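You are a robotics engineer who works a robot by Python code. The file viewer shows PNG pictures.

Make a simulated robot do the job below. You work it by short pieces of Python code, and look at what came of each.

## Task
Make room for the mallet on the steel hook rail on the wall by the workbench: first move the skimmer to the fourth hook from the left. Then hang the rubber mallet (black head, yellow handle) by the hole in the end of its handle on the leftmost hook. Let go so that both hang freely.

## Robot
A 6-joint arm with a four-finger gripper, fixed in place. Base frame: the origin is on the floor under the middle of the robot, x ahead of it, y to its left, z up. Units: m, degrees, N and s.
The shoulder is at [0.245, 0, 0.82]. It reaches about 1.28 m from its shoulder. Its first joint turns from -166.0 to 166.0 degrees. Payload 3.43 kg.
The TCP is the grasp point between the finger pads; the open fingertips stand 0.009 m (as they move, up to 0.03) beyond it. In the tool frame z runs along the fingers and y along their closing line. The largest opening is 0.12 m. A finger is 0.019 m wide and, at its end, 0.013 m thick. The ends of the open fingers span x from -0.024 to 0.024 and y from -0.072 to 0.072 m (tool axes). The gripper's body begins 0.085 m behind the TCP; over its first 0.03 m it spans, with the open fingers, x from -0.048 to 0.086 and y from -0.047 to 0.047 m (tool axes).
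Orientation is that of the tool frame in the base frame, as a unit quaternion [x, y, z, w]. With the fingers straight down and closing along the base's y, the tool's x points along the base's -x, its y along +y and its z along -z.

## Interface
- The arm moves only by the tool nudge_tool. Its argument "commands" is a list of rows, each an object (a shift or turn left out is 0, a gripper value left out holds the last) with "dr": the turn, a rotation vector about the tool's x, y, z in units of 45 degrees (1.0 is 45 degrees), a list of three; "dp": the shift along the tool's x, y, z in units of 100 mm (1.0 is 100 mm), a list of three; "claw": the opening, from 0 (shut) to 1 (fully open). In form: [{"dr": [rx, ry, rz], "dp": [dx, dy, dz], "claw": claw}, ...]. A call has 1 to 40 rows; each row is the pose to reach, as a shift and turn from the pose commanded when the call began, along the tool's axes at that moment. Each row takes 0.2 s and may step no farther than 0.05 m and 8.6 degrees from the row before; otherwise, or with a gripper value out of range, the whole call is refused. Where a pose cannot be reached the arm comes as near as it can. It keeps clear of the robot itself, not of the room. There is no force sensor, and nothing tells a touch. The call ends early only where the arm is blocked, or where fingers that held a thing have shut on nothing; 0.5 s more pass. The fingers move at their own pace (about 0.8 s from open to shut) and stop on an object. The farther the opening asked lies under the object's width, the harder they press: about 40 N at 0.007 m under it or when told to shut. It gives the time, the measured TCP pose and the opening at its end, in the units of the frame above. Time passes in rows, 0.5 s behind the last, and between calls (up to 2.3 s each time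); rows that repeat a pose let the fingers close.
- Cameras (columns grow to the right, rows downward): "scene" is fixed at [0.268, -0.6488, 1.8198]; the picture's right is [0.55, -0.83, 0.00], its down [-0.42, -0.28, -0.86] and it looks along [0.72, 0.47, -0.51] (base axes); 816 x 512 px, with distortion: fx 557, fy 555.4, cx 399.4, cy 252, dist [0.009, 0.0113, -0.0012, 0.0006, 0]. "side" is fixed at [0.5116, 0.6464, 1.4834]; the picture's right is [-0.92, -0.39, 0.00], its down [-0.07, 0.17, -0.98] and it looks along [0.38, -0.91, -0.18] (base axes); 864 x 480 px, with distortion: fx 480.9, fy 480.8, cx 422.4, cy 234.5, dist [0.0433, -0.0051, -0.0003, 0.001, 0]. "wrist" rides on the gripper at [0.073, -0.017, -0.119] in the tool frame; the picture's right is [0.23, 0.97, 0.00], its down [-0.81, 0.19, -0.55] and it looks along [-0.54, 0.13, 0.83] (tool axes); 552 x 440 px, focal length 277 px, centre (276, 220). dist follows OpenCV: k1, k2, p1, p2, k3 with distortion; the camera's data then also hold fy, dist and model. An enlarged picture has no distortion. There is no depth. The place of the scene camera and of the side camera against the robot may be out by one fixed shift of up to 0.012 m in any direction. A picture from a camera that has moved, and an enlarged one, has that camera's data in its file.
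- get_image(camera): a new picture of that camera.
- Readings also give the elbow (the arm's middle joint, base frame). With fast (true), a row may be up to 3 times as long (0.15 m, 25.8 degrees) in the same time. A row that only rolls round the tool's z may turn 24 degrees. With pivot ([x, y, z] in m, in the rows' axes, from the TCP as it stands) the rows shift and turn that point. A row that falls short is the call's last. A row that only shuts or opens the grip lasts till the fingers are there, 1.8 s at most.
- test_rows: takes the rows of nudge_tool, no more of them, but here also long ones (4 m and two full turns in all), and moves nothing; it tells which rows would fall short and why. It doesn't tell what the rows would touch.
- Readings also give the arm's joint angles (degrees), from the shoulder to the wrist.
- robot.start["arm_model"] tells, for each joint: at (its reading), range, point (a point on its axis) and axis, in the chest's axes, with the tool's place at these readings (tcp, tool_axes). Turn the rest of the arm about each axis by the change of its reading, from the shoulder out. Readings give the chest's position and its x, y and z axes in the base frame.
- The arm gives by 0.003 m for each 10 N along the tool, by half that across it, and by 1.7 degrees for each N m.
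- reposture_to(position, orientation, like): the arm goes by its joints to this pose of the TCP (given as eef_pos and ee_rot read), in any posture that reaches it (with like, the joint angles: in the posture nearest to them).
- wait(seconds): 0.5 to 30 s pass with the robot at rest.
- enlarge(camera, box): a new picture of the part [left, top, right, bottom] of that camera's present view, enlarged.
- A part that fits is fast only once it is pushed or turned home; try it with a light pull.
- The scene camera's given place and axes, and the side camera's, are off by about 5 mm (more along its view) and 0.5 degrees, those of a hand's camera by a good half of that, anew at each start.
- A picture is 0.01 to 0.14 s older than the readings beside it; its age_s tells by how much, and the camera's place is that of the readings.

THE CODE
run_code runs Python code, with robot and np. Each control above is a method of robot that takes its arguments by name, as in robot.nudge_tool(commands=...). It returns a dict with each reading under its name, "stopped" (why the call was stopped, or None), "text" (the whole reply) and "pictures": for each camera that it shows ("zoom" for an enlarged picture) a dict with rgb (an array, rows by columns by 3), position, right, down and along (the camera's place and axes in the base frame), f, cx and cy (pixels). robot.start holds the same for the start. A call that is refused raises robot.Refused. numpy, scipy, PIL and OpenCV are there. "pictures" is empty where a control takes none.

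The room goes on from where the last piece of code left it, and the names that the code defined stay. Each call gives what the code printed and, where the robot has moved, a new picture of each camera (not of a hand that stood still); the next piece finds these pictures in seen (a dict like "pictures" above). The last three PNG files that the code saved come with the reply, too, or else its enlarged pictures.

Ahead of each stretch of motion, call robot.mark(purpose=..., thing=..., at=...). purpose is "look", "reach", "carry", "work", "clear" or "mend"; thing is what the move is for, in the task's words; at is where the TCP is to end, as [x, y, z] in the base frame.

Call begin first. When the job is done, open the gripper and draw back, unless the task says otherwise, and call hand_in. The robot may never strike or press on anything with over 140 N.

Request:
begin()

```text
The code runs in /workdir/runs/start0.
time: 0.0
eef_pos: [0.9156, -0.1537, 1.0706]
ee_rot: [0.001, 1.0, 0.0, 0.0]
width: 0.1195
joint angles: [13.3, 15.3, 0.0, 86.6, 0.1, 89.3, -13.3]
elbow: [0.3724, -0.0314, 1.3036]
chest position: [0.2559, 0.0008, 0.8167]
chest axes: [[0.9999, 0.0, -0.0134], [0.0, 1.0, 0.0], [0.0134, 0.0, 0.9999]]
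at 0 s; pictures: scene, wrist, side
```

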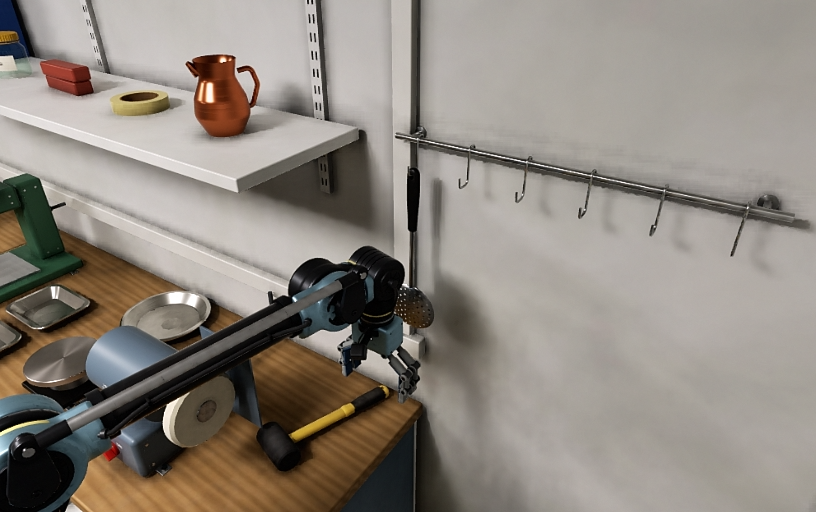

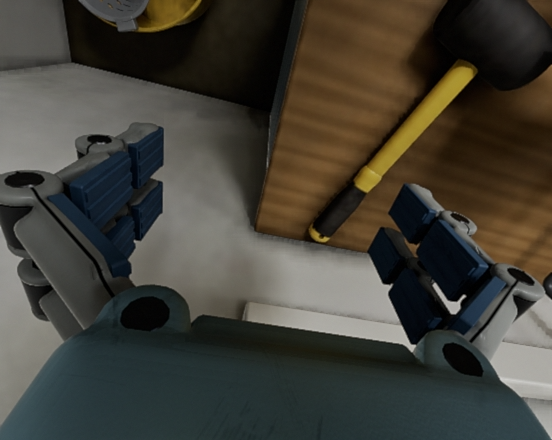

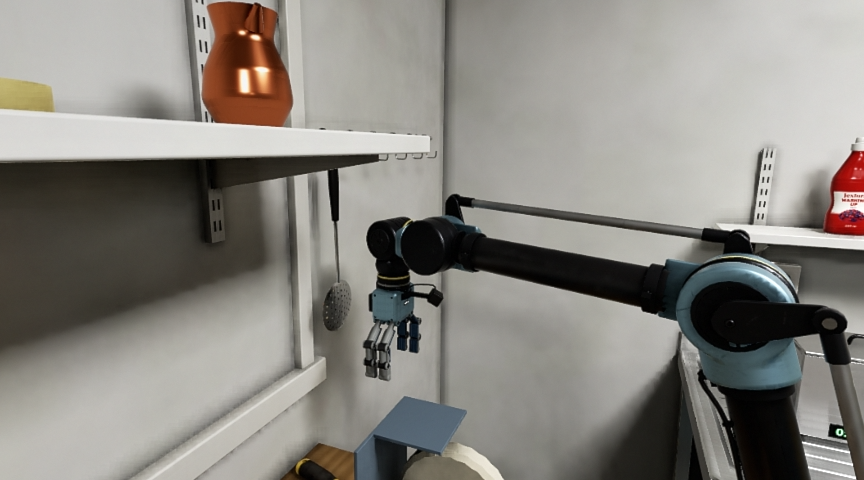

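```python
print(robot.start.keys())
print(robot.start['arm_model'])
for k,v in robot.start['pictures'].items():
    print(k,{a:b for a,b in v.items() if a!='rgb'})
z1=robot.enlarge(camera='scene',box=[370,110,506,210])
z2=robot.enlarge(camera='scene',box=[240,370,430,490])
z3=robot.enlarge(camera='side',box=[300,110,450,200])
print({a:b for a,b in z1['pictures']['zoom'].items() if a!='rgb'}, z1['pictures']['zoom']['rgb'].shape)
print(z1['text'])
```

```text
dict_keys(['stopped', 'text', 'time', 'eef_pos', 'ee_rot', 'width', 'joint angles', 'elbow', 'chest position', 'chest axes', 'pictures', 'arm_model'])
{'at': [13.31, 15.26, 0.0, 86.61, 0.15, 89.31, -13.31], 'range': [[-164.0, 164.0], [-52.0, 84.0], [0.0, 0.0], [28.0, 167.0], [-164.0, 164.0], [-115.0, 115.0], [-172.0, 172.0]], 'point': [[-0.0088, 0.0, -0.1566], [-0.011, 0.0, 0.0034], [0.0254, -0.0091, 0.1481], [0.1102, -0.0302, 0.4857], [0.539, -0.1317, 0.5175], [0.6363, -0.1548, 0.5188], [0.6379, -0.1548, 0.4539]], 'axis': [[0.0134, 0.0, -0.9999], [0.0, 0.0, 0.0], [0.0, 0.0, 0.0], [0.0, 0.0, 0.0], [0.9731, -0.2303, 0.013], [0.2302, 0.9731, 0.0057], [0.0257, -0.0003, -0.9997]], 'slides': [False, False, False, False, False, False, False], 'tcp': [0.6425, -0.1548, 0.2759], 'tool_axes': [[-0.9997, 0.0, -0.0257], [0.0, 1.0, -0.0003], [0.0257, -0.0003, -0.9997]]}
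scene {'position': array([ 0.268 , -0.6488,  1.8198]), 'right': array([ 0.5511, -0.8344,  0.    ]), 'down': array([-0.425 , -0.2807, -0.8606]), 'along': array([ 0.7181,  0.4743, -0.5093]), 'f': 557.0, 'cx': 399.4, 'cy': 252.0, 'fy': 555.4, 'dist': array([ 0.009 ,  0.0113, -0.0012,  0.0006,  0.    ]), 'model': 'radial', 'age_s': 0.081}
wrist {'position': array([ 0.8435, -0.1724,  1.1911]), 'right': array([-0.2288,  0.9735, -0.0011]), 'down': array([0.8112, 0.1912, 0.5525]), 'along': array([ 0.5381,  0.1255, -0.8335]), 'f': 276.7, 'cx': 276.0, 'cy': 220.0, 'age_s': 0.044}
side {'position': array([0.5116, 0.6464, 1.4834]), 'right': array([-0.9217, -0.3879,  0.    ]), 'down': array([-0.0698,  0.1658, -0.9837]), 'along': array([ 0.3816, -0.9067, -0.1798]), 'f': 480.9, 'cx': 422.4, 'cy': 234.5, 'fy': 480.8, 'dist': array([ 0.0433, -0.0051, -0.0003,  0.001 ,  0.    ]), 'model': 'radial', 'age_s': 0.047}
{'position': array([ 0.268 , -0.6488,  1.8198]), 'right': array([ 0.5511, -0.8344,  0.    ]), 'down': array([-0.425 , -0.2807, -0.8606]), 'along': array([ 0.7181,  0.4743, -0.5093]), 'f': 2836.3, 'cx': 211.7, 'cy': 723.9, 'age_s': 0.081} (510, 816, 3)
5.09 times; it has an f, cx and cy of its own
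at 0 s; pictures: 002_zoom.png, 003_zoom.png, 004_zoom.png
```

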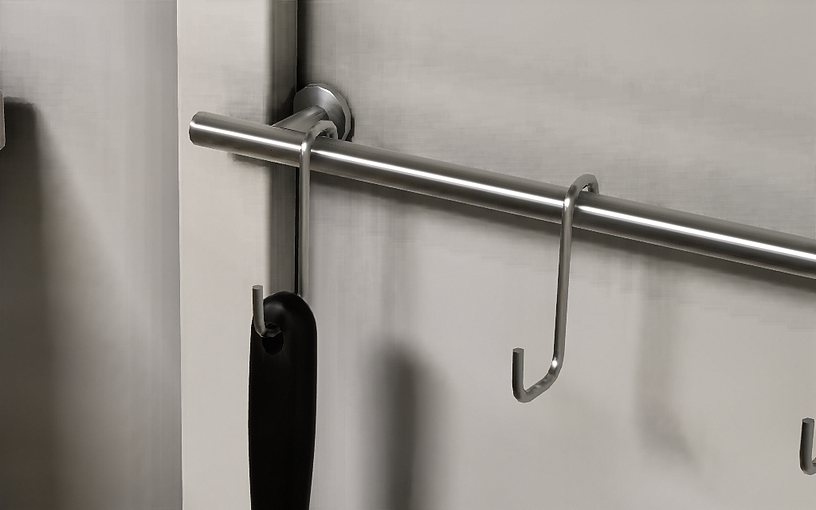

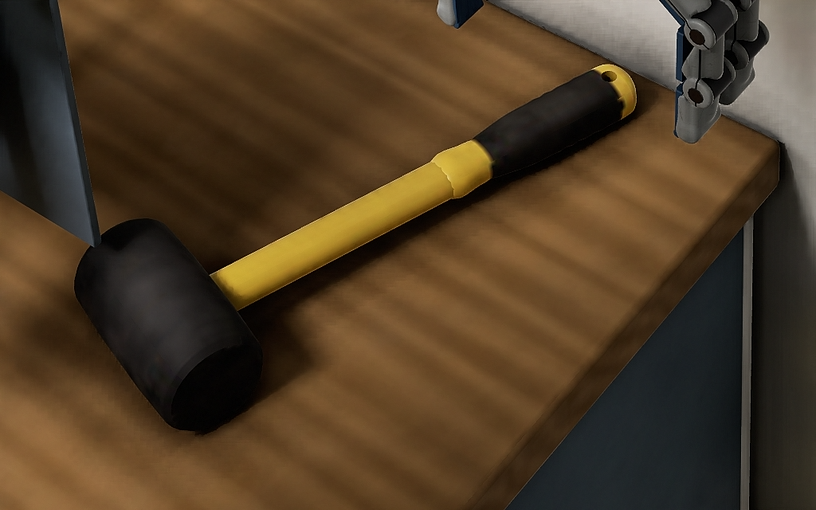

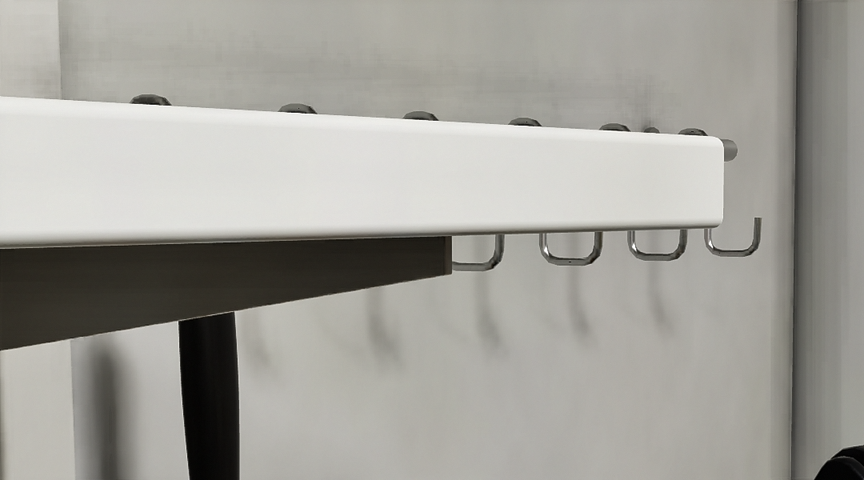

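```python
from PIL import Image, ImageDraw
import cv2
from scipy.spatial.transform import Rotation as Rot, Slerp
def Z(cam,box):
    return robot.enlarge(camera=cam,box=box)['pictures']['zoom']
def ray(p,u,v):
    f=p['f']; fy=p.get('fy',f)
    x=(u-p['cx'])/f; y=(v-p['cy'])/fy
    if 'dist' in p:
        K=np.array([[f,0,p['cx']],[0,fy,p['cy']],[0,0,1]])
        x,y=cv2.undistortPoints(np.array([[[u,v]]],float),K,np.array(p['dist']))[0,0]
    d=np.array(p['along'])+x*np.array(p['right'])+y*np.array(p['down'])
    return np.array(p['position']),d/np.linalg.norm(d)
def proj(p,X):
    d=np.array(X,float)-p['position']
    c=np.stack([d@p['right'],d@p['down'],d@p['along']],-1)
    f=p['f']; fy=p.get('fy',f)
    K=np.array([[f,0,p['cx']],[0,fy,p['cy']],[0,0,1]])
    o=cv2.projectPoints(c.reshape(-1,3),np.zeros(3),np.zeros(3),K,np.array(p.get('dist',np.zeros(5))))[0].reshape(-1,2)
    return o[0] if np.ndim(X)==1 else o
def tri(*rs):
    A=np.zeros((3,3));b=np.zeros(3)
    for o,d in rs:
        M=np.eye(3)-np.outer(d,d);A+=M;b+=M@o
    X=np.linalg.solve(A,b)
    return X,[float(np.linalg.norm(np.cross(X-o,d))) for o,d in rs]
def plane(r,ax,val):
    o,d=r; return o+d*(val-o[ax])/d[ax]
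def save(p,name,gamma=1.0,crop=None,scale=1):
    a=(255*(p['rgb']/255.)**gamma).astype(np.uint8)
    im=Image.fromarray(a)
    if crop: im=im.crop(crop)
    if scale!=1: im=im.resize((int(im.width*scale),int(im.height*scale)),Image.BICUBIC)
    im.save(name)
np.set_printoptions(precision=4,suppress=True)
A1=z1['pictures']['zoom'];A2=z2['pictures']['zoom'];B1=z3['pictures']['zoom']
A3=Z('scene',[500,140,660,240])
A4=Z('scene',[640,170,800,270])
B2=Z('side',[260,160,440,340])
for p in (A3,A4,B2): print(p['f'],p['cx'],p['cy'],p['rgb'].shape)
```

```text
2834.0 -508.3 570.1 (510, 816, 3)
2838.6 -1215.1 416.9 (510, 816, 3)
1283.7 624.3 198.7 (480, 864, 3)
at 0 s; pictures: 005_zoom.png, 006_zoom.png, 007_zoom.png
```

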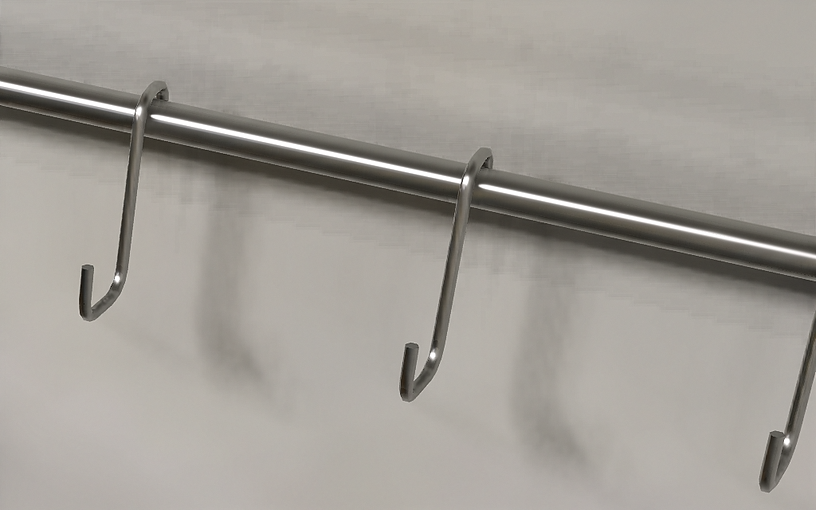

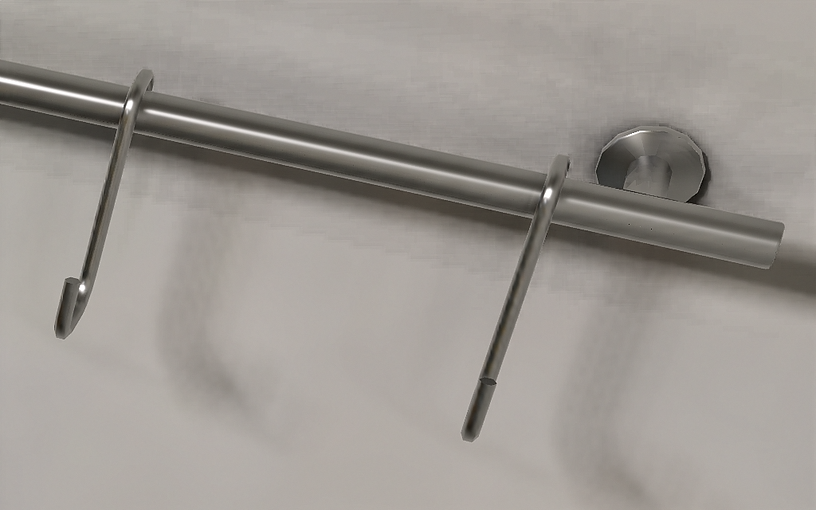

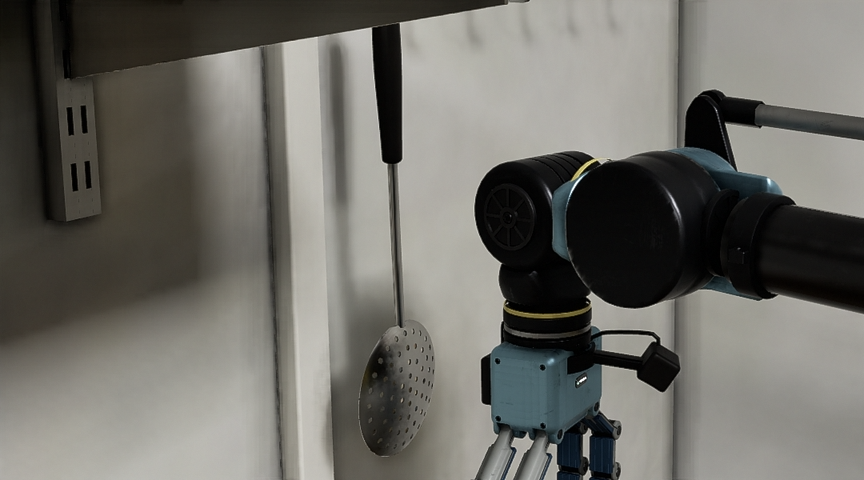

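```python
# tops of hooks
tops=[(A1,324,122,150,95),(A1,586,175,297,104),(A3,158,82,420,112),(A3,484,148,524,118),(A4,146,68,614,124),(A4,562,155,692,128)]
for p,u,v,a,b in tops:
    print(tri(ray(p,u,v),ray(B1,a,b)))
print('tip6',tri(ray(A4,488,381),ray(B1,758,218)))
A5=Z('scene',[360,155,470,335])
A6=Z('scene',[395,155,435,185])
A7=Z('scene',[365,378,405,408])
save(A5,'a5.png',0.6);save(A6,'a6.png',0.45);save(A7,'a7.png',0.8)
for p in (A5,A6,A7): print(p['f'],p['cx'],p['cy'],p['rgb'].shape)
```

```text
(array([ 1.0647, -0.1678,  1.513 ]), [0.006399306592429718, 0.006399306592429837])
(array([ 1.063 , -0.2673,  1.5136]), [0.005612155379831613, 0.005612155379831556])
(array([ 1.0616, -0.367 ,  1.5139]), [0.004981218070128875, 0.004981218070128905])
(array([ 1.0603, -0.4662,  1.5145]), [0.004369352084456481, 0.004369352084456843])
(array([ 1.0589, -0.5652,  1.515 ]), [0.0034644730038291575, 0.003464473003829531])
(array([ 1.0575, -0.6641,  1.5154]), [0.003301452727540866, 0.003301452727540395])
tip6 (array([ 1.0191, -0.6645,  1.4679]), [0.003006702053671974, 0.003006702053671928])
1573.8 363.8 274.5 (510, 816, 3)
8636.5 166.3 1529.3 (510, 816, 3)
8636.5 631.7 -1938.1 (510, 816, 3)
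at 0 s; pictures: a5.png, a6.png, a7.png
```

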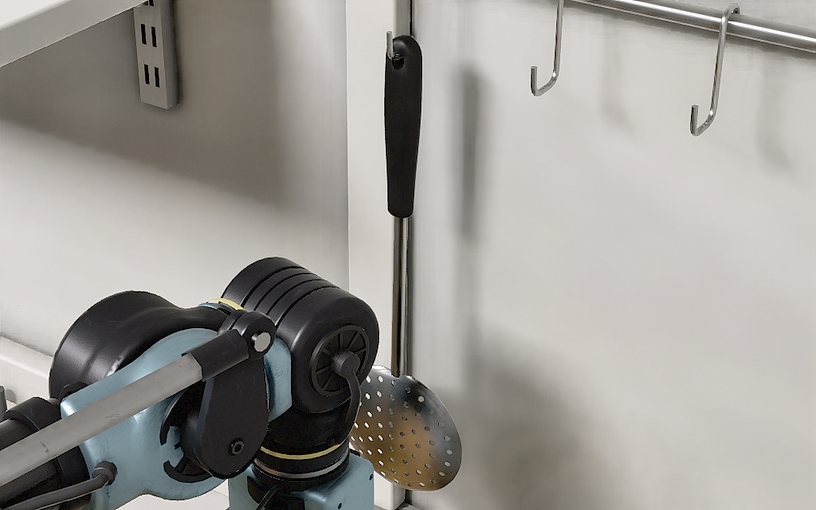

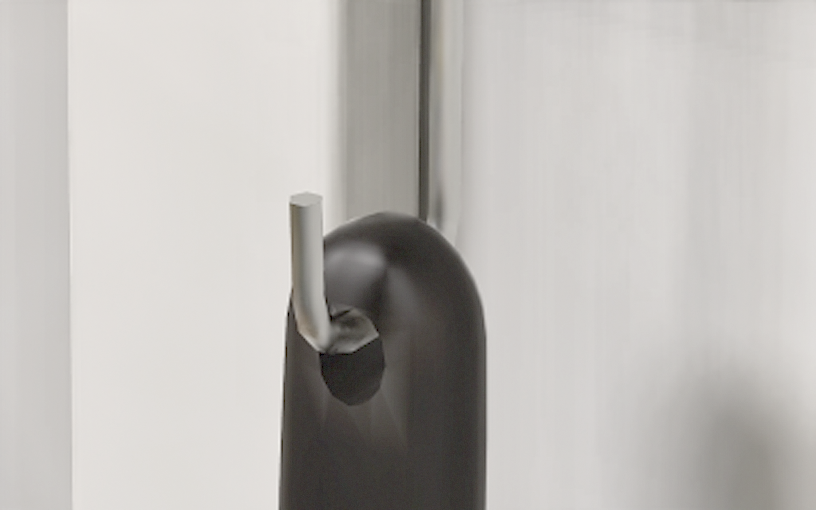

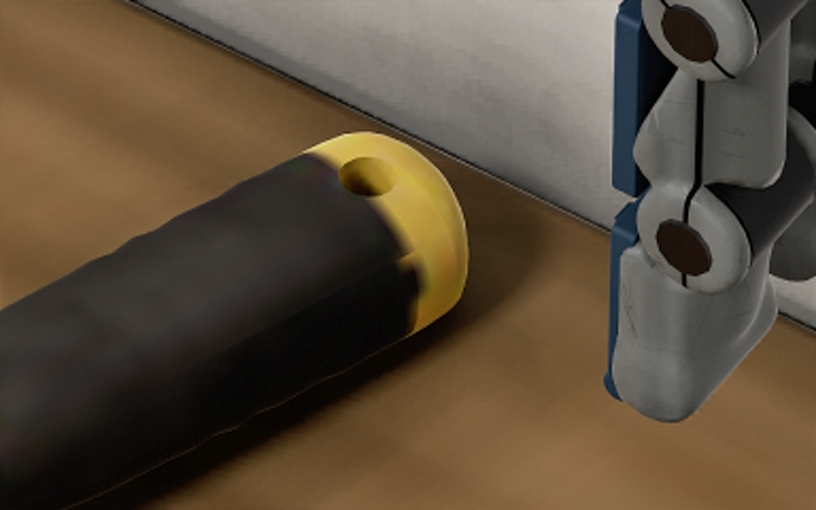

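```python
B3=Z('side',[390,140,440,168])
B4=Z('side',[285,450,340,480])
W1=Z('wrist',[290,190,370,254])
save(B3,'b3.png',0.8);save(B4,'b4.png',0.6);save(W1,'w1.png',0.6)
for p in (B3,B4,W1): print(p['f'],p['cx'],p['cy'],p['rgb'].shape)
```

```text
7531.1 547.7 1498.8 (480, 864, 3)
7531.1 2136.9 -3332.6 (480, 864, 3)
1902.5 -95.2 206.2 (440, 552, 3)
at 0 s; pictures: b3.png, b4.png, w1.png
```

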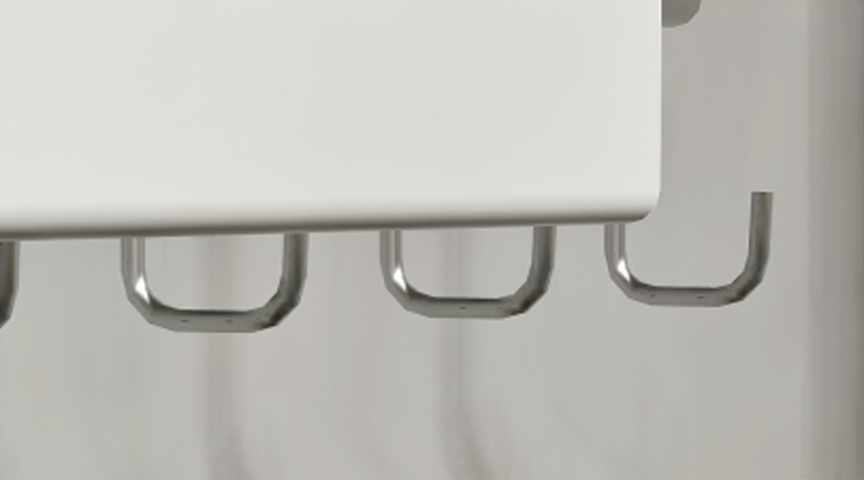

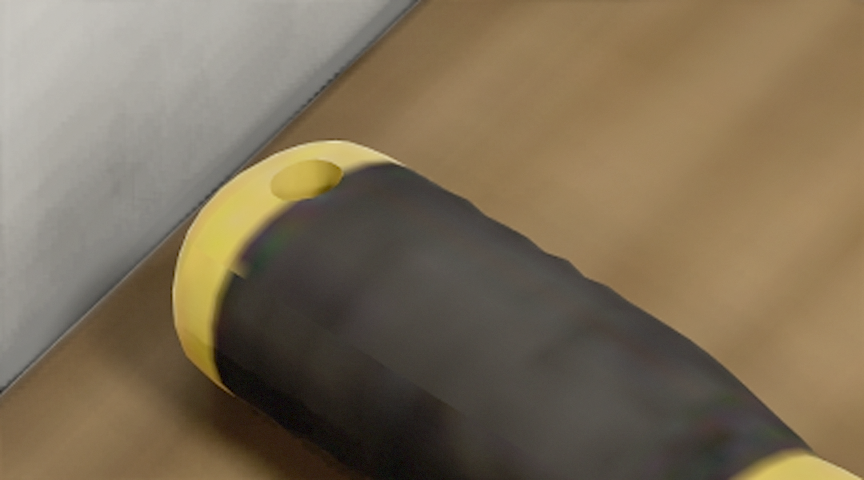

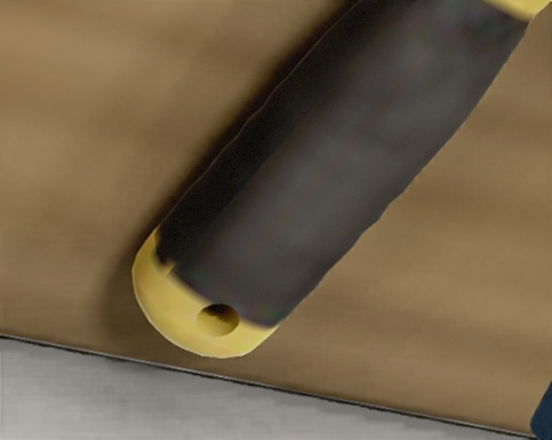

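```python
X,e=tri(ray(A7,366,176),ray(B4,306,179),ray(W1,217.5,319.5));print(X,e)
print(tri(ray(A7,366,176),ray(W1,217.5,319.5)),tri(ray(B4,306,179),ray(W1,217.5,319.5)))
for p,w in ((A7,56),(B4,71),(W1,43)):
    print(w/p['f']*((X-p['position'])@p['along']))
for p,w in ((A7,215),(W1,155)):
    print(w/p['f']*((X-p['position'])@p['along']))
for u,v in [(762,192),(761,255),(752,280),(735,293),(715,296),(660,296),(625,282),(615,250),(751,200),(773,200)]:
    print(plane(ray(B3,u,v),1,-0.665))
print('h4')
for u,v in [(296,235),(295,275),(245,321),(185,321),(133,270),(133,240),(215,309),(215,332)]:
    print(plane(ray(B3,u,v),1,-0.466))
print('skimmer')
print(tri(ray(A5,401,214),ray(B2,393,162)),tri(ray(A5,400,375),ray(B2,400,326)))
W2=Z('wrist',[290,0,552,260]);save(W2,'w2.png',0.55)
print(W2['f'],W2['cx'],W2['cy'])
save(A2,'a2.png',0.55)
A8=Z('scene',[60,290,300,490]);save(A8,'a8.png',0.8)
```

```text
[ 1.0656 -0.0633  0.8638] [0.011053297679647661, 0.002409085091915431, 0.011476184098802395]
(array([ 1.14  , -0.0153,  0.7638]), [0.0035163803156935385, 0.0035163803156934396]) (array([ 1.0595, -0.0553,  0.8744]), [0.0008984414674923195, 0.0008984414674925333])
0.00867132111874442
0.009109685629156386
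0.009175542188721882
0.03329167929517947
0.033074628819811436
[ 1.0208 -0.665   1.4708]
[ 1.0209 -0.665   1.4593]
[ 1.0226 -0.665   1.4548]
[ 1.026  -0.665   1.4524]
[ 1.03   -0.665   1.4518]
[ 1.0409 -0.665   1.4517]
[ 1.048  -0.665   1.4542]
[ 1.05   -0.665   1.4601]
[ 1.0229 -0.665   1.4693]
[ 1.0186 -0.665   1.4693]
h4
[ 1.0235 -0.466   1.4656]
[ 1.0238 -0.466   1.4593]
[ 1.0327 -0.466   1.4519]
[ 1.0434 -0.466   1.4518]
[ 1.0526 -0.466   1.4599]
[ 1.0526 -0.466   1.4647]
[ 1.038  -0.466   1.4538]
[ 1.038  -0.466   1.4501]
skimmer
(array([ 1.0411, -0.1682,  1.3327]), [0.00461670454505529, 0.00461670454505513]) (array([ 1.0407, -0.1697,  1.2052]), [0.003908989066093725, 0.003908989066093345])
468.3 84.9 372.3
at 0 s; pictures: w2.png, a2.png, a8.png
```

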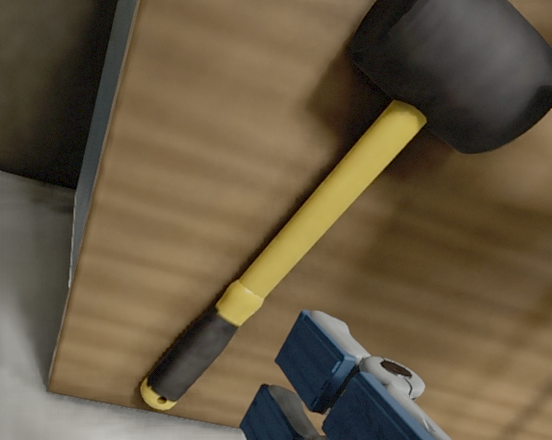

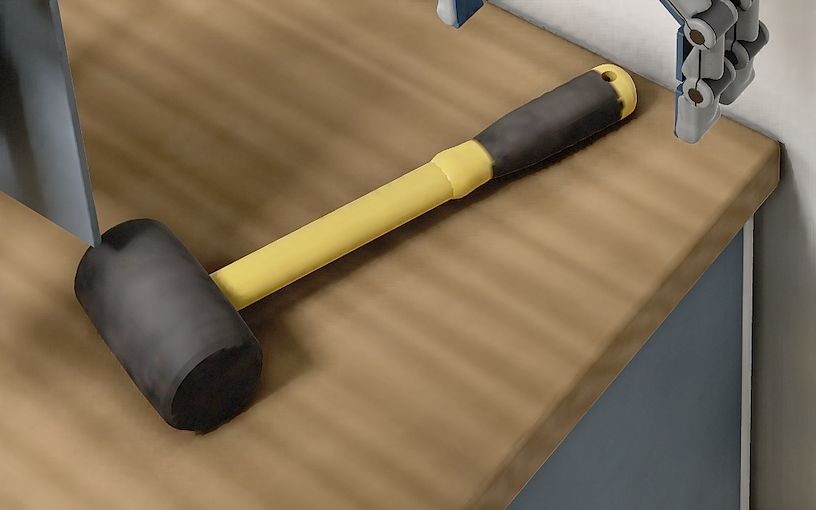

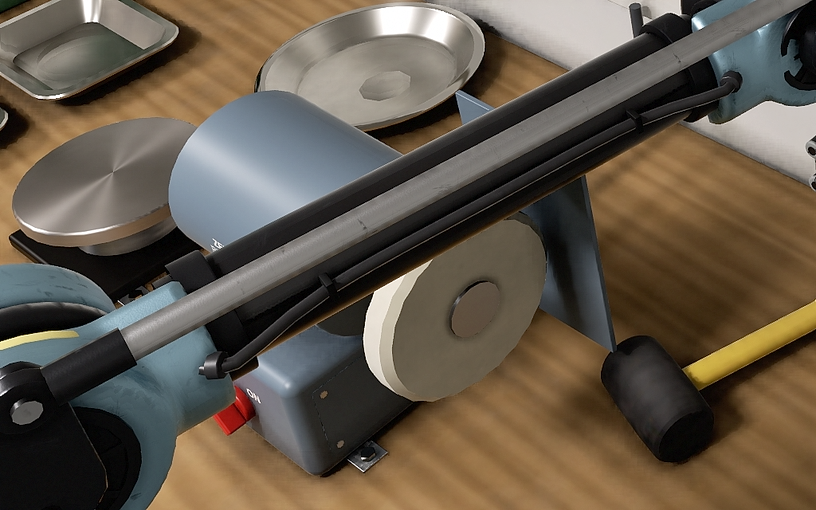

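```python
G1=Z('side',[345,280,455,390]);G2=Z('scene',[320,310,440,410])
save(G1,'g1.png',0.7);save(G2,'g2.png',0.7)
cur=dict(p=np.array(robot.start['eef_pos']),R=Rot.from_quat(robot.start['ee_rot']))
def Rtool(pitch,yaw=0):
    # pitch: elevation of tool z above the horizontal; yaw: heading
    return Rot.from_euler('z',yaw,degrees=True)*Rot.from_euler('y',90-pitch,degrees=True)
def rows_for(poses,claws=None,base=None):
    b=base or cur; out=[]
    for i,(p,R) in enumerate(poses):
        r=dict(dp=(b['R'].inv().apply(np.array(p)-b['p'])/0.1).tolist(),dr=((b['R'].inv()*R).as_rotvec(degrees=True)/45).tolist())
        if claws is not None and claws[i] is not None: r['claw']=float(claws[i])
        out.append(r)
    return out
print(Rtool(-90).as_quat())
def test(p,R):
    return robot.test_rows(commands=rows_for([(p,R)]))['text']
for y in (-0.168,-0.466):
  for al in (25,35):
    for th in (0,60,75,90):
        hole=np.array([1.023,y,1.485]) if th else np.array([1.04,y,1.447])
        t=np.radians(th)
        p=hole+0.09*np.array([-np.sin(t),0,-np.cos(t)])
        R=Rtool(al-th); p=p-R.apply([0,0,0.008])
        print(y,al,th,test(p,R))
```

```text
[0. 1. 0. 0.]
-0.168 25 0 every row is in reach
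-0.168 25 60 every row is in reach
-0.168 25 75 would fall short: row 1 (row 1: joint 3 at its end (1 is at the shoulder); short by 0.022 m and 2.0 degrees; no clear posture reaches the last pose from here; it does with the tool turned by [0.0, -15.0, 0.0] degrees about the base axes)
-0.168 25 90 would fall short: row 1 (row 1: the arm is stretched; short by 0.128 m and 8.0 degrees; no clear posture reaches the last pose from here; it does with the tool turned by [0.0, -30.0, 0.0] degrees about the base axes)
-0.168 35 0 every row is in reach
-0.168 35 60 every row is in reach
-0.168 35 75 every row is in reach
-0.168 35 90 would fall short: row 1 (row 1: the arm can't take that pose from this posture; short by 0.085 m and 7.0 degrees; no clear posture reaches the last pose from here; it does with the tool turned by [0.0, -30.0, 0.0] degrees about the base axes)
-0.466 25 0 every row is in reach
-0.466 25 60 would fall short: row 1 (row 1: the arm is stretched; short by 0.043 m and 5.0 degrees; no clear posture reaches the last pose from here; it does with the tool turned by [-6.0, -11.0, -9.0] degrees about the base axes)
-0.466 25 75 would fall short: row 1 (row 1: the arm is stretched; short by 0.157 m and 12.0 degrees; no clear posture reaches the last pose from here)
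-0.466 25 90 would fall short: row 1 (row 1: the arm is stretched; short by 0.232 m and 11.0 degrees; no clear posture reaches the last pose from here)
-0.466 35 0 every row is in reach
-0.466 35 60 every row is in reach
-0.466 35 75 would fall short: row 1 (row 1: the arm is stretched; short by 0.104 m and 10.0 degrees; no clear posture reaches the last pose from here; it does with the tool turned by [0.0, -30.0, 0.0] degrees about the base axes)
-0.466 35 90 would fall short: row 1 (row 1: the arm is stretched; short by 0.201 m and 14.0 degrees; no clear posture reaches the last pose from here)
at 0 s; pictures: scene, wrist, side, g1.png, g2.png
```

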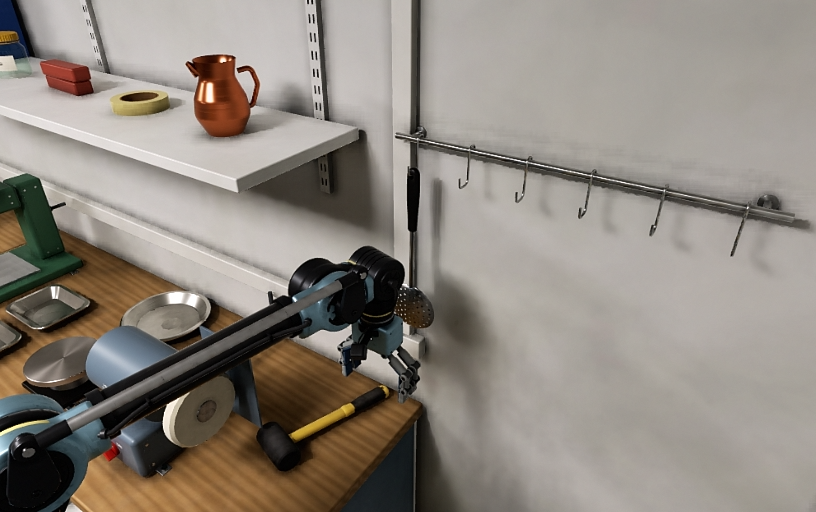

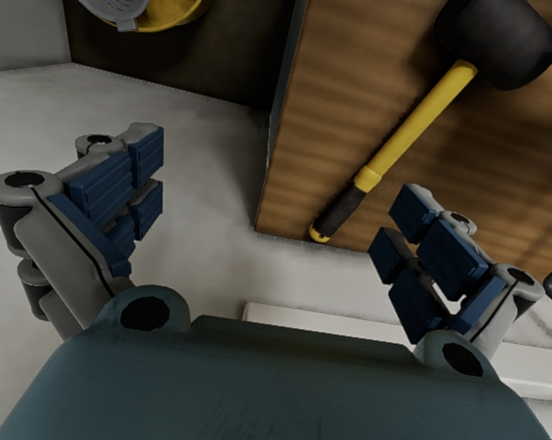

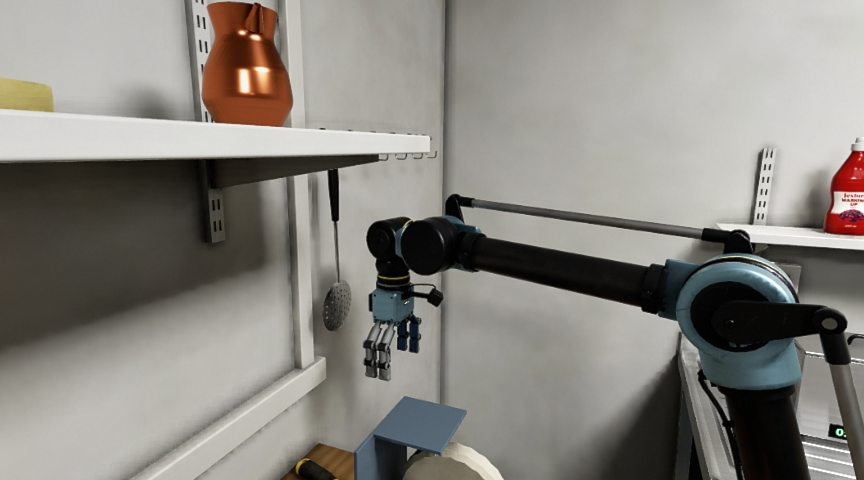

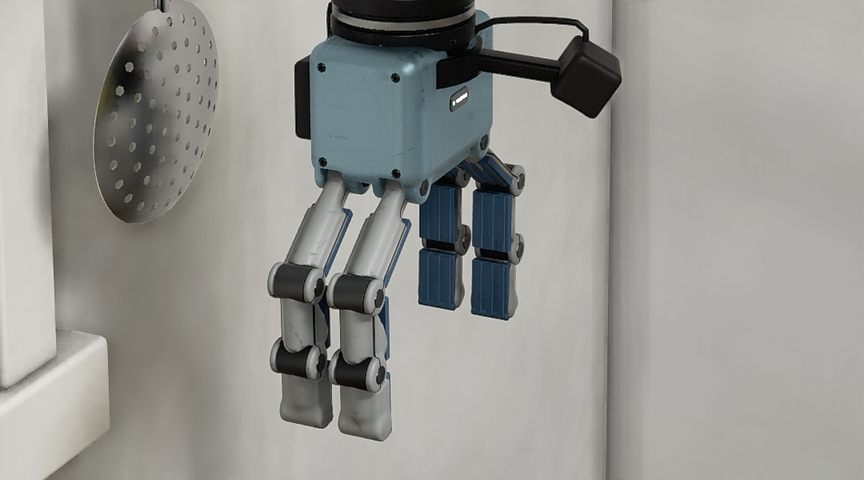

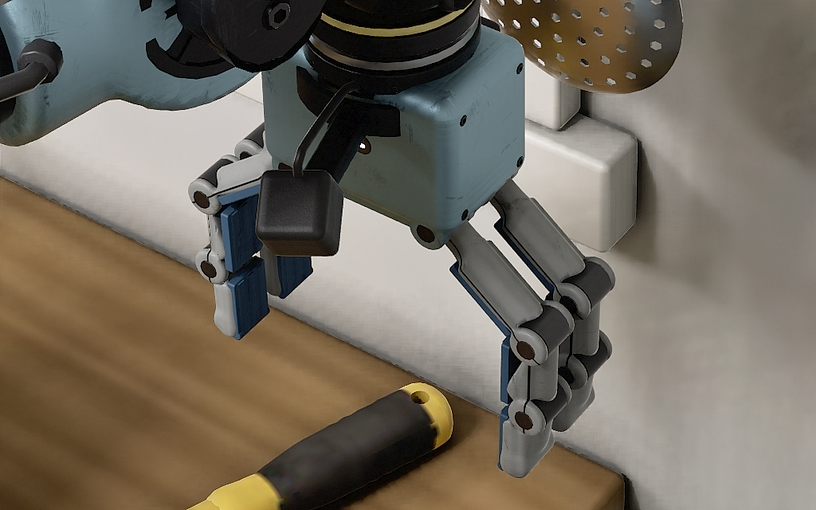

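```python
SH=np.array([0.245,0,0.82]);L1=0.5;L2=0.55;LT=0.243
def ik(p,R,sign=1):
    w=np.array(p)-R.apply([0,0,LT]);d=w-SH
    hd=np.arctan2(d[1],d[0]);r=np.hypot(d[0],d[1]);D=np.hypot(r,d[2])
    a=np.arctan2(r,d[2]);c=(L1**2+D**2-L2**2)/(2*L1*D)
    j2=a-np.arccos(np.clip(c,-1,1))
    j3=np.arctan2(r-L1*np.sin(j2),d[2]-L1*np.cos(j2))
    F=Rot.from_euler('z',hd)*Rot.from_euler('y',j3)
    e=(F.inv()*R).as_euler('ZYZ',degrees=True)
    if sign<0: e=np.array([e[0]+180,-e[1],e[2]+180])
    e=(e+180)%360-180
    return np.round(np.r_[-np.degrees(hd),np.degrees(j2),np.degrees(j3),e,D*100],1)
print(ik(cur['p'],cur['R']))
FL=Rot.from_euler('z',180,degrees=True)
for y in (-0.168,-0.466):
  for al,yaw in ((45,0),(42,6)):
    for th in (0,20,40,60,75):
        hole=np.array([1.023,y,1.485]) if th>50 else np.array([1.04,y,1.447])
        Ry=Rot.from_euler('y',th,degrees=True)
        p=hole+Ry.apply([0,0,-0.06])
        R=Ry*Rtool(al,yaw)*FL; p=p-R.apply([0,0,0.008])
        print(y,al,th,ik(p,R),ik(p,R,-1)[3:6])
S=robot.start['pictures']
print('shelf corner',tri(ray(S['scene'],237,181),ray(S['side'],429,136)))
print('duct end',tri(ray(G2,612,152),ray(G1,107,338)))
print('bench corner',tri(ray(A2,779,143),ray(S['side'],319,444)),tri(ray(W2,48,390),ray(S['side'],319,444)))
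for x in (1.08,1.09,1.10,1.11): print(plane(ray(A1,268,50),0,x),plane(ray(A1,297,50),0,x),plane(ray(A4,652,165),0,x))
print('duct edge',tri(ray(A5,392,300),ray(B2,324,250)))
```

```text
[ 12.9  16.   88.6   0.   91.4 -12.8  84.7]
-0.168 45 0 [ 15.2  11.4 100.5 167.2  57.2  17.9  74.9] [ -12.8  -57.2 -162.1]
-0.168 45 20 [ 17.1   2.7  93.6 150.8  33.1  32.5  73.7] [ -29.2  -33.1 -147.5]
-0.168 45 40 [18.4 -1.5 83.8 87.2 18.3 94.6 77.3] [-92.8 -18.3 -85.4]
-0.168 45 60 [ 19.2  -0.   68.7  29.   40.9 152.2  86.7] [-151.   -40.9  -27.8]
-0.168 45 75 [ 18.5   6.4  59.6  18.   62.9 162.1  93.9] [-162.   -62.9  -17.9]
-0.168 42 0 [ 17.1  11.   99.6 159.4  55.8  27.9  75.2] [ -20.6  -55.8 -152.1]
-0.168 42 20 [ 19.1   2.8  92.4 137.7  33.8  48.8  74.6] [ -42.3  -33.8 -131.2]
-0.168 42 40 [ 20.3  -0.6  82.5  79.1  25.2 106.9  78.6] [-100.9  -25.2  -73.1]
-0.168 42 60 [ 21.    1.7  67.3  34.   47.6 152.6  88.3] [-146.   -47.6  -27.4]
-0.168 42 75 [ 20.2   8.8  58.   22.8  69.  163.9  95.5] [-157.2  -69.   -16.1]
-0.466 45 0 [ 37.   26.9  95.9 150.8  60.7  43.4  86.6] [ -29.2  -60.7 -136.6]
-0.466 45 20 [ 40.4  19.7  90.6 126.2  46.8  62.9  85.6] [ -53.8  -46.8 -117.1]
-0.466 45 40 [42.6 16.7 81.6 88.2 42.4 97.  88.7] [-91.8 -42.4 -83. ]
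-0.466 45 60 [ 43.9  20.1  65.2  51.8  58.5 132.3  97. ] [-128.2  -58.5  -47.7]
-0.466 45 75 [ 42.8  31.2  50.9  36.7  79.8 147.6 103.5] [-143.3  -79.8  -32.4]
-0.466 42 0 [ 38.5  27.5  94.6 143.7  61.7  52.6  87.5] [ -36.3  -61.7 -127.4]
-0.466 42 20 [ 41.8  20.9  89.1 118.5  50.   73.7  87. ] [ -61.5  -50.  -106.3]
-0.466 42 40 [ 43.8  18.7  79.7  83.7  48.6 105.7  90.5] [-96.3 -48.6 -74.3]
-0.466 42 60 [ 44.9  23.6  62.6  52.5  65.9 137.8  99. ] [-127.5  -65.9  -42.2]
-0.466 42 75 [ 43.6  41.9  41.9  39.4  91.9 156.7 105.5] [-140.6  -91.9  -23.3]
shelf corner (array([ 0.7793, -0.021 ,  1.4929]), [0.006064584977074134, 0.006064584977074517])
duct end (array([ 1.0792, -0.1667,  1.039 ]), [0.0006615593280416842, 0.0006615593280419177])
bench corner (array([ 1.1014, -0.1652,  0.8299]), [0.0018829348240032152, 0.0018829348240035283]) (array([ 1.0919, -0.1487,  0.845 ]), [0.0012430982232892601, 0.0012430982232893766])
[ 1.08   -0.1358  1.5216] [ 1.08   -0.1475  1.5236] [ 1.08   -0.6848  1.5054]
[ 1.09   -0.1294  1.5179] [ 1.09   -0.1413  1.52  ] [ 1.09   -0.6853  1.5016]
[ 1.1    -0.1231  1.5142] [ 1.1    -0.1352  1.5163] [ 1.1    -0.6857  1.4977]
[ 1.11   -0.1168  1.5106] [ 1.11   -0.129   1.5127] [ 1.11   -0.6862  1.4938]
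duct edge (array([ 1.0781, -0.1411,  1.255 ]), [0.018939443007174456, 0.018939443007174244])
at 0 s; pictures: none, as the robot has not moved
```

```python
def ease(s): return s*s*(3-2*s)
def seg(a,b,n,e=True):
    sl=Slerp([0,1],Rot.concatenate([a[1],b[1]]));out=[]
    for i in range(1,n+1):
        s=i/n
        if e: s=0.5*s+0.5*ease(s)
        out.append((np.array(a[0])*(1-s)+np.array(b[0])*s,sl(min(s,1))))
    return out
meas=dict(cur)
def go(poses,claws=None):
    global last
    r=robot.nudge_tool(commands=rows_for(poses,claws));last=r
    cur['p'],cur['R']=np.array(poses[-1][0],float),poses[-1][1]
    meas['p'],meas['R']=np.array(r['eef_pos']),Rot.from_quat(r['ee_rot'])
    print('stopped',r['stopped'],'pos',meas['p'],'err mm',(meas['p']-cur['p'])*1000,'rot err',(meas['R']*cur['R'].inv()).as_rotvec(degrees=True),'w',r['width'],r['joint angles'])
    if r['stopped'] or 'short' in r['text']: print(r['text'])
    return r
def here(): return (cur['p'].copy(),cur['R'])
Rg=Rtool(42,4)*FL
pg=np.array([1.04,-0.168,1.39])-Rg.apply([0,0,0.011])
pre=pg-Rg.apply([0,0,0.10])
path=seg(here(),(pre,Rg),28)
for p,R in path[::3]: print(p,R.apply([0,0,1]),ik(p,R))
print(robot.test_rows(commands=rows_for(path))['text'])
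```

```text
[ 0.9164 -0.1541  1.0754] [-0.0012  0.056  -0.9984] [ 14.   16.6  88.    3.1  92.8 -12.3  85.3]
[ 0.9198 -0.1557  1.0949] [ 0.0081  0.2779 -0.9606] [18.4 18.7 86.4 15.6 98.1 -9.4 87.2]
[ 0.9242 -0.1578  1.1204] [ 0.0534  0.542  -0.8387] [ 23.5  20.8  86.2  32.1 102.9  -3.4  88.4]
[ 0.9293 -0.1602  1.1501] [ 0.1474  0.7789 -0.6096] [ 28.3  21.9  88.5  51.4 104.8   5.   87.8]
[ 0.9348 -0.1628  1.1822] [ 0.2839  0.9131 -0.2928] [ 31.8  21.3  93.4  71.7 102.8  13.6  84.9]
[ 0.9404 -0.1655  1.215 ] [0.4375 0.8978 0.0511] [33.1 18.7 99.5 91.7 97.5 20.8 80. ]
[ 0.9458 -0.1681  1.2465] [0.5751 0.7403 0.3481] [ 31.8  14.9 104.9 111.2  89.7  25.8  74.3]
[ 0.9507 -0.1704  1.275 ] [0.6723 0.4978 0.5479] [ 28.2  10.7 108.  129.8  80.2  28.3  69.5]
[ 0.9548 -0.1724  1.2987] [0.7237 0.2469 0.6444] [ 23.5   7.  108.5 146.9  70.6  27.8  66.5]
[ 0.9577 -0.1738  1.3157] [0.7413 0.0518 0.6691] [ 19.3   4.5 107.5 160.8  63.3  25.   65.5]
every row is in reach
at 0 s; pictures: scene, wrist, side
```

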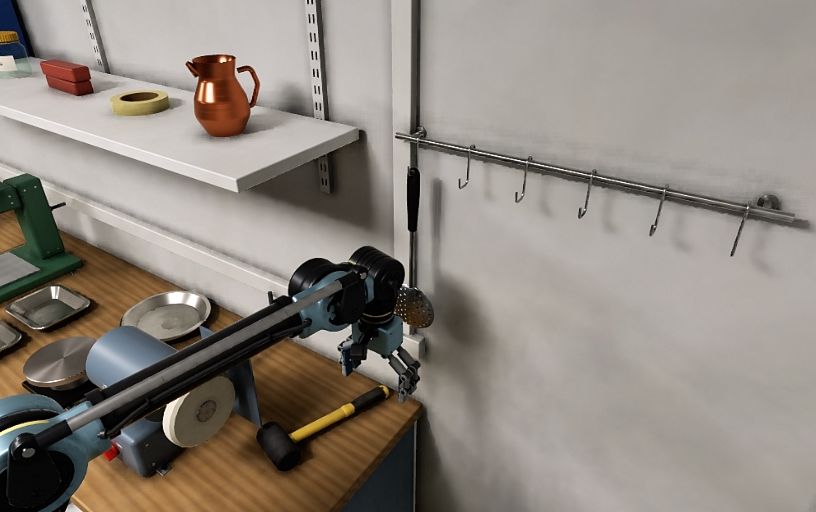

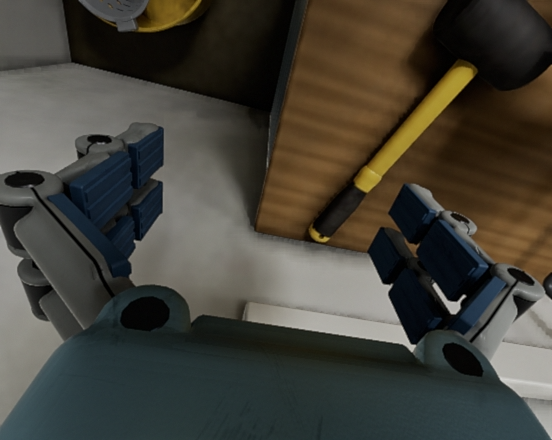

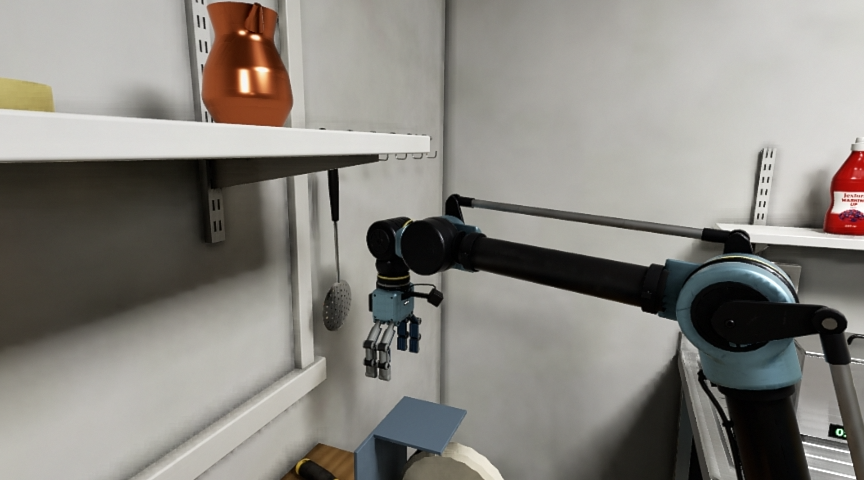

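```python
P0=(meas['p'].copy(),meas['R'])
robot.mark(purpose='reach',thing='skimmer',at=pg.tolist())
cl=np.linspace(1,0.47,len(path))
r=go(path,cl)
P1=(meas['p'].copy(),meas['R']);S1=r['pictures']
uv=proj(S1['wrist'],[1.03,-0.168,1.455]);print(uv)
def ZA(cam,X,w,S=None):
    p=(S or last['pictures'])[cam];H,W=p['rgb'].shape[:2];h=w*H/W
    u,v=proj(p,X);u=np.clip(u,w/2,W-w/2);v=np.clip(v,h/2,H-h/2)
    return Z(cam,[int(u-w/2),int(v-h/2),int(u+w/2),int(v+h/2)])
W3=ZA('wrist',[1.03,-0.168,1.455],60);save(W3,'w3.png',0.5)
G3=ZA('side',cur['p']-Rg.apply([0,0,0.05]),190);G4=ZA('scene',cur['p']-Rg.apply([0,0,0.05]),190)
save(G3,'g3.png',0.7);save(G4,'g4.png',0.7)
```

```text
stopped None pos [ 0.9573 -0.1749  1.3171] err mm [-0.4119 -1.1459  1.3735] rot err [-0.159   0.3035  0.4562] w 0.0559 [20.1, 3.9, 0.0, 109.9, 155.5, 47.9, 34.0]
Traceback (most recent call last):
  File "code9", line 7, in <module>
    uv=proj(S1['wrist'],[1.03,-0.168,1.455]);print(uv)
            ~~^^^^^^^^^
KeyError: 'wrist'
at 7 s; pictures: scene, wrist, side
```

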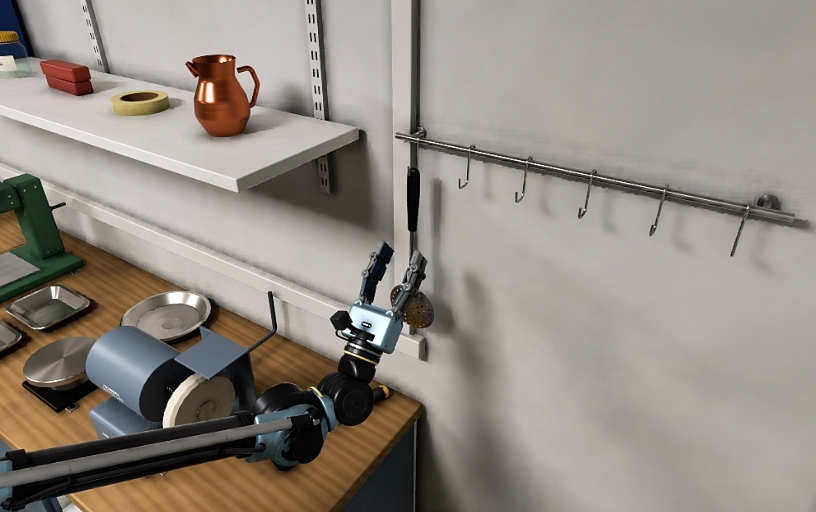

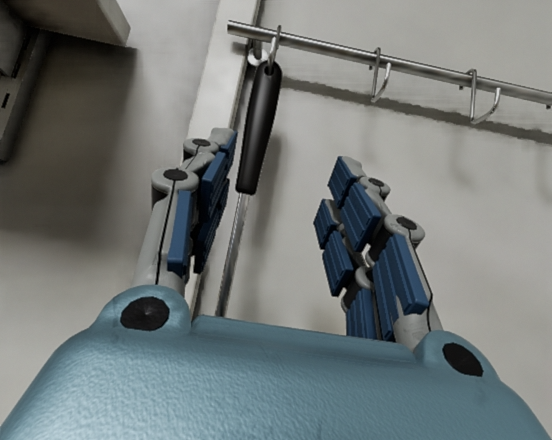

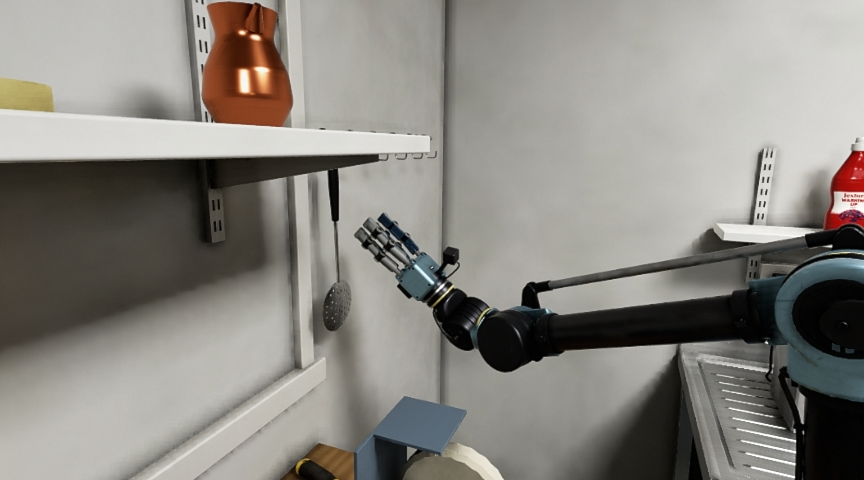

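```python
S1=seen
def ZA(cam,X,w):
    p=robot.get_image(camera=cam)['pictures'][cam];H,W=p['rgb'].shape[:2];h=w*H/W
    u,v=proj(p,X);u=np.clip(u,w/2,W-w/2);v=np.clip(v,h/2,H-h/2)
    return Z(cam,[int(u-w/2),int(v-h/2),int(u+w/2),int(v+h/2)])
W3=Z('wrist',[215,10,315,90]);save(W3,'w3.png',0.5,scale=2)
W4=Z('wrist',[360,30,510,140]);save(W4,'w4.png',0.9,scale=2)
G3=ZA('side',cur['p']-Rg.apply([0,0,0.05]),190);G4=ZA('scene',cur['p']-Rg.apply([0,0,0.05]),200)
def stack(ps,name,g=0.7):
    W=max(p['rgb'].shape[1] for p in ps)
    a=np.vstack([np.pad(p['rgb'],((0,0),(0,W-p['rgb'].shape[1]),(0,0))) for p in ps])
    Image.fromarray((255*(a/255.)**g).astype(np.uint8)).save(name)
stack([G3,G4],'g34.png')
print(proj(W3,[1.0647,-0.1678,1.513])*2)
```

```text
[854.3574 334.2767]
at 7 s; pictures: w3.png, w4.png, g34.png
```

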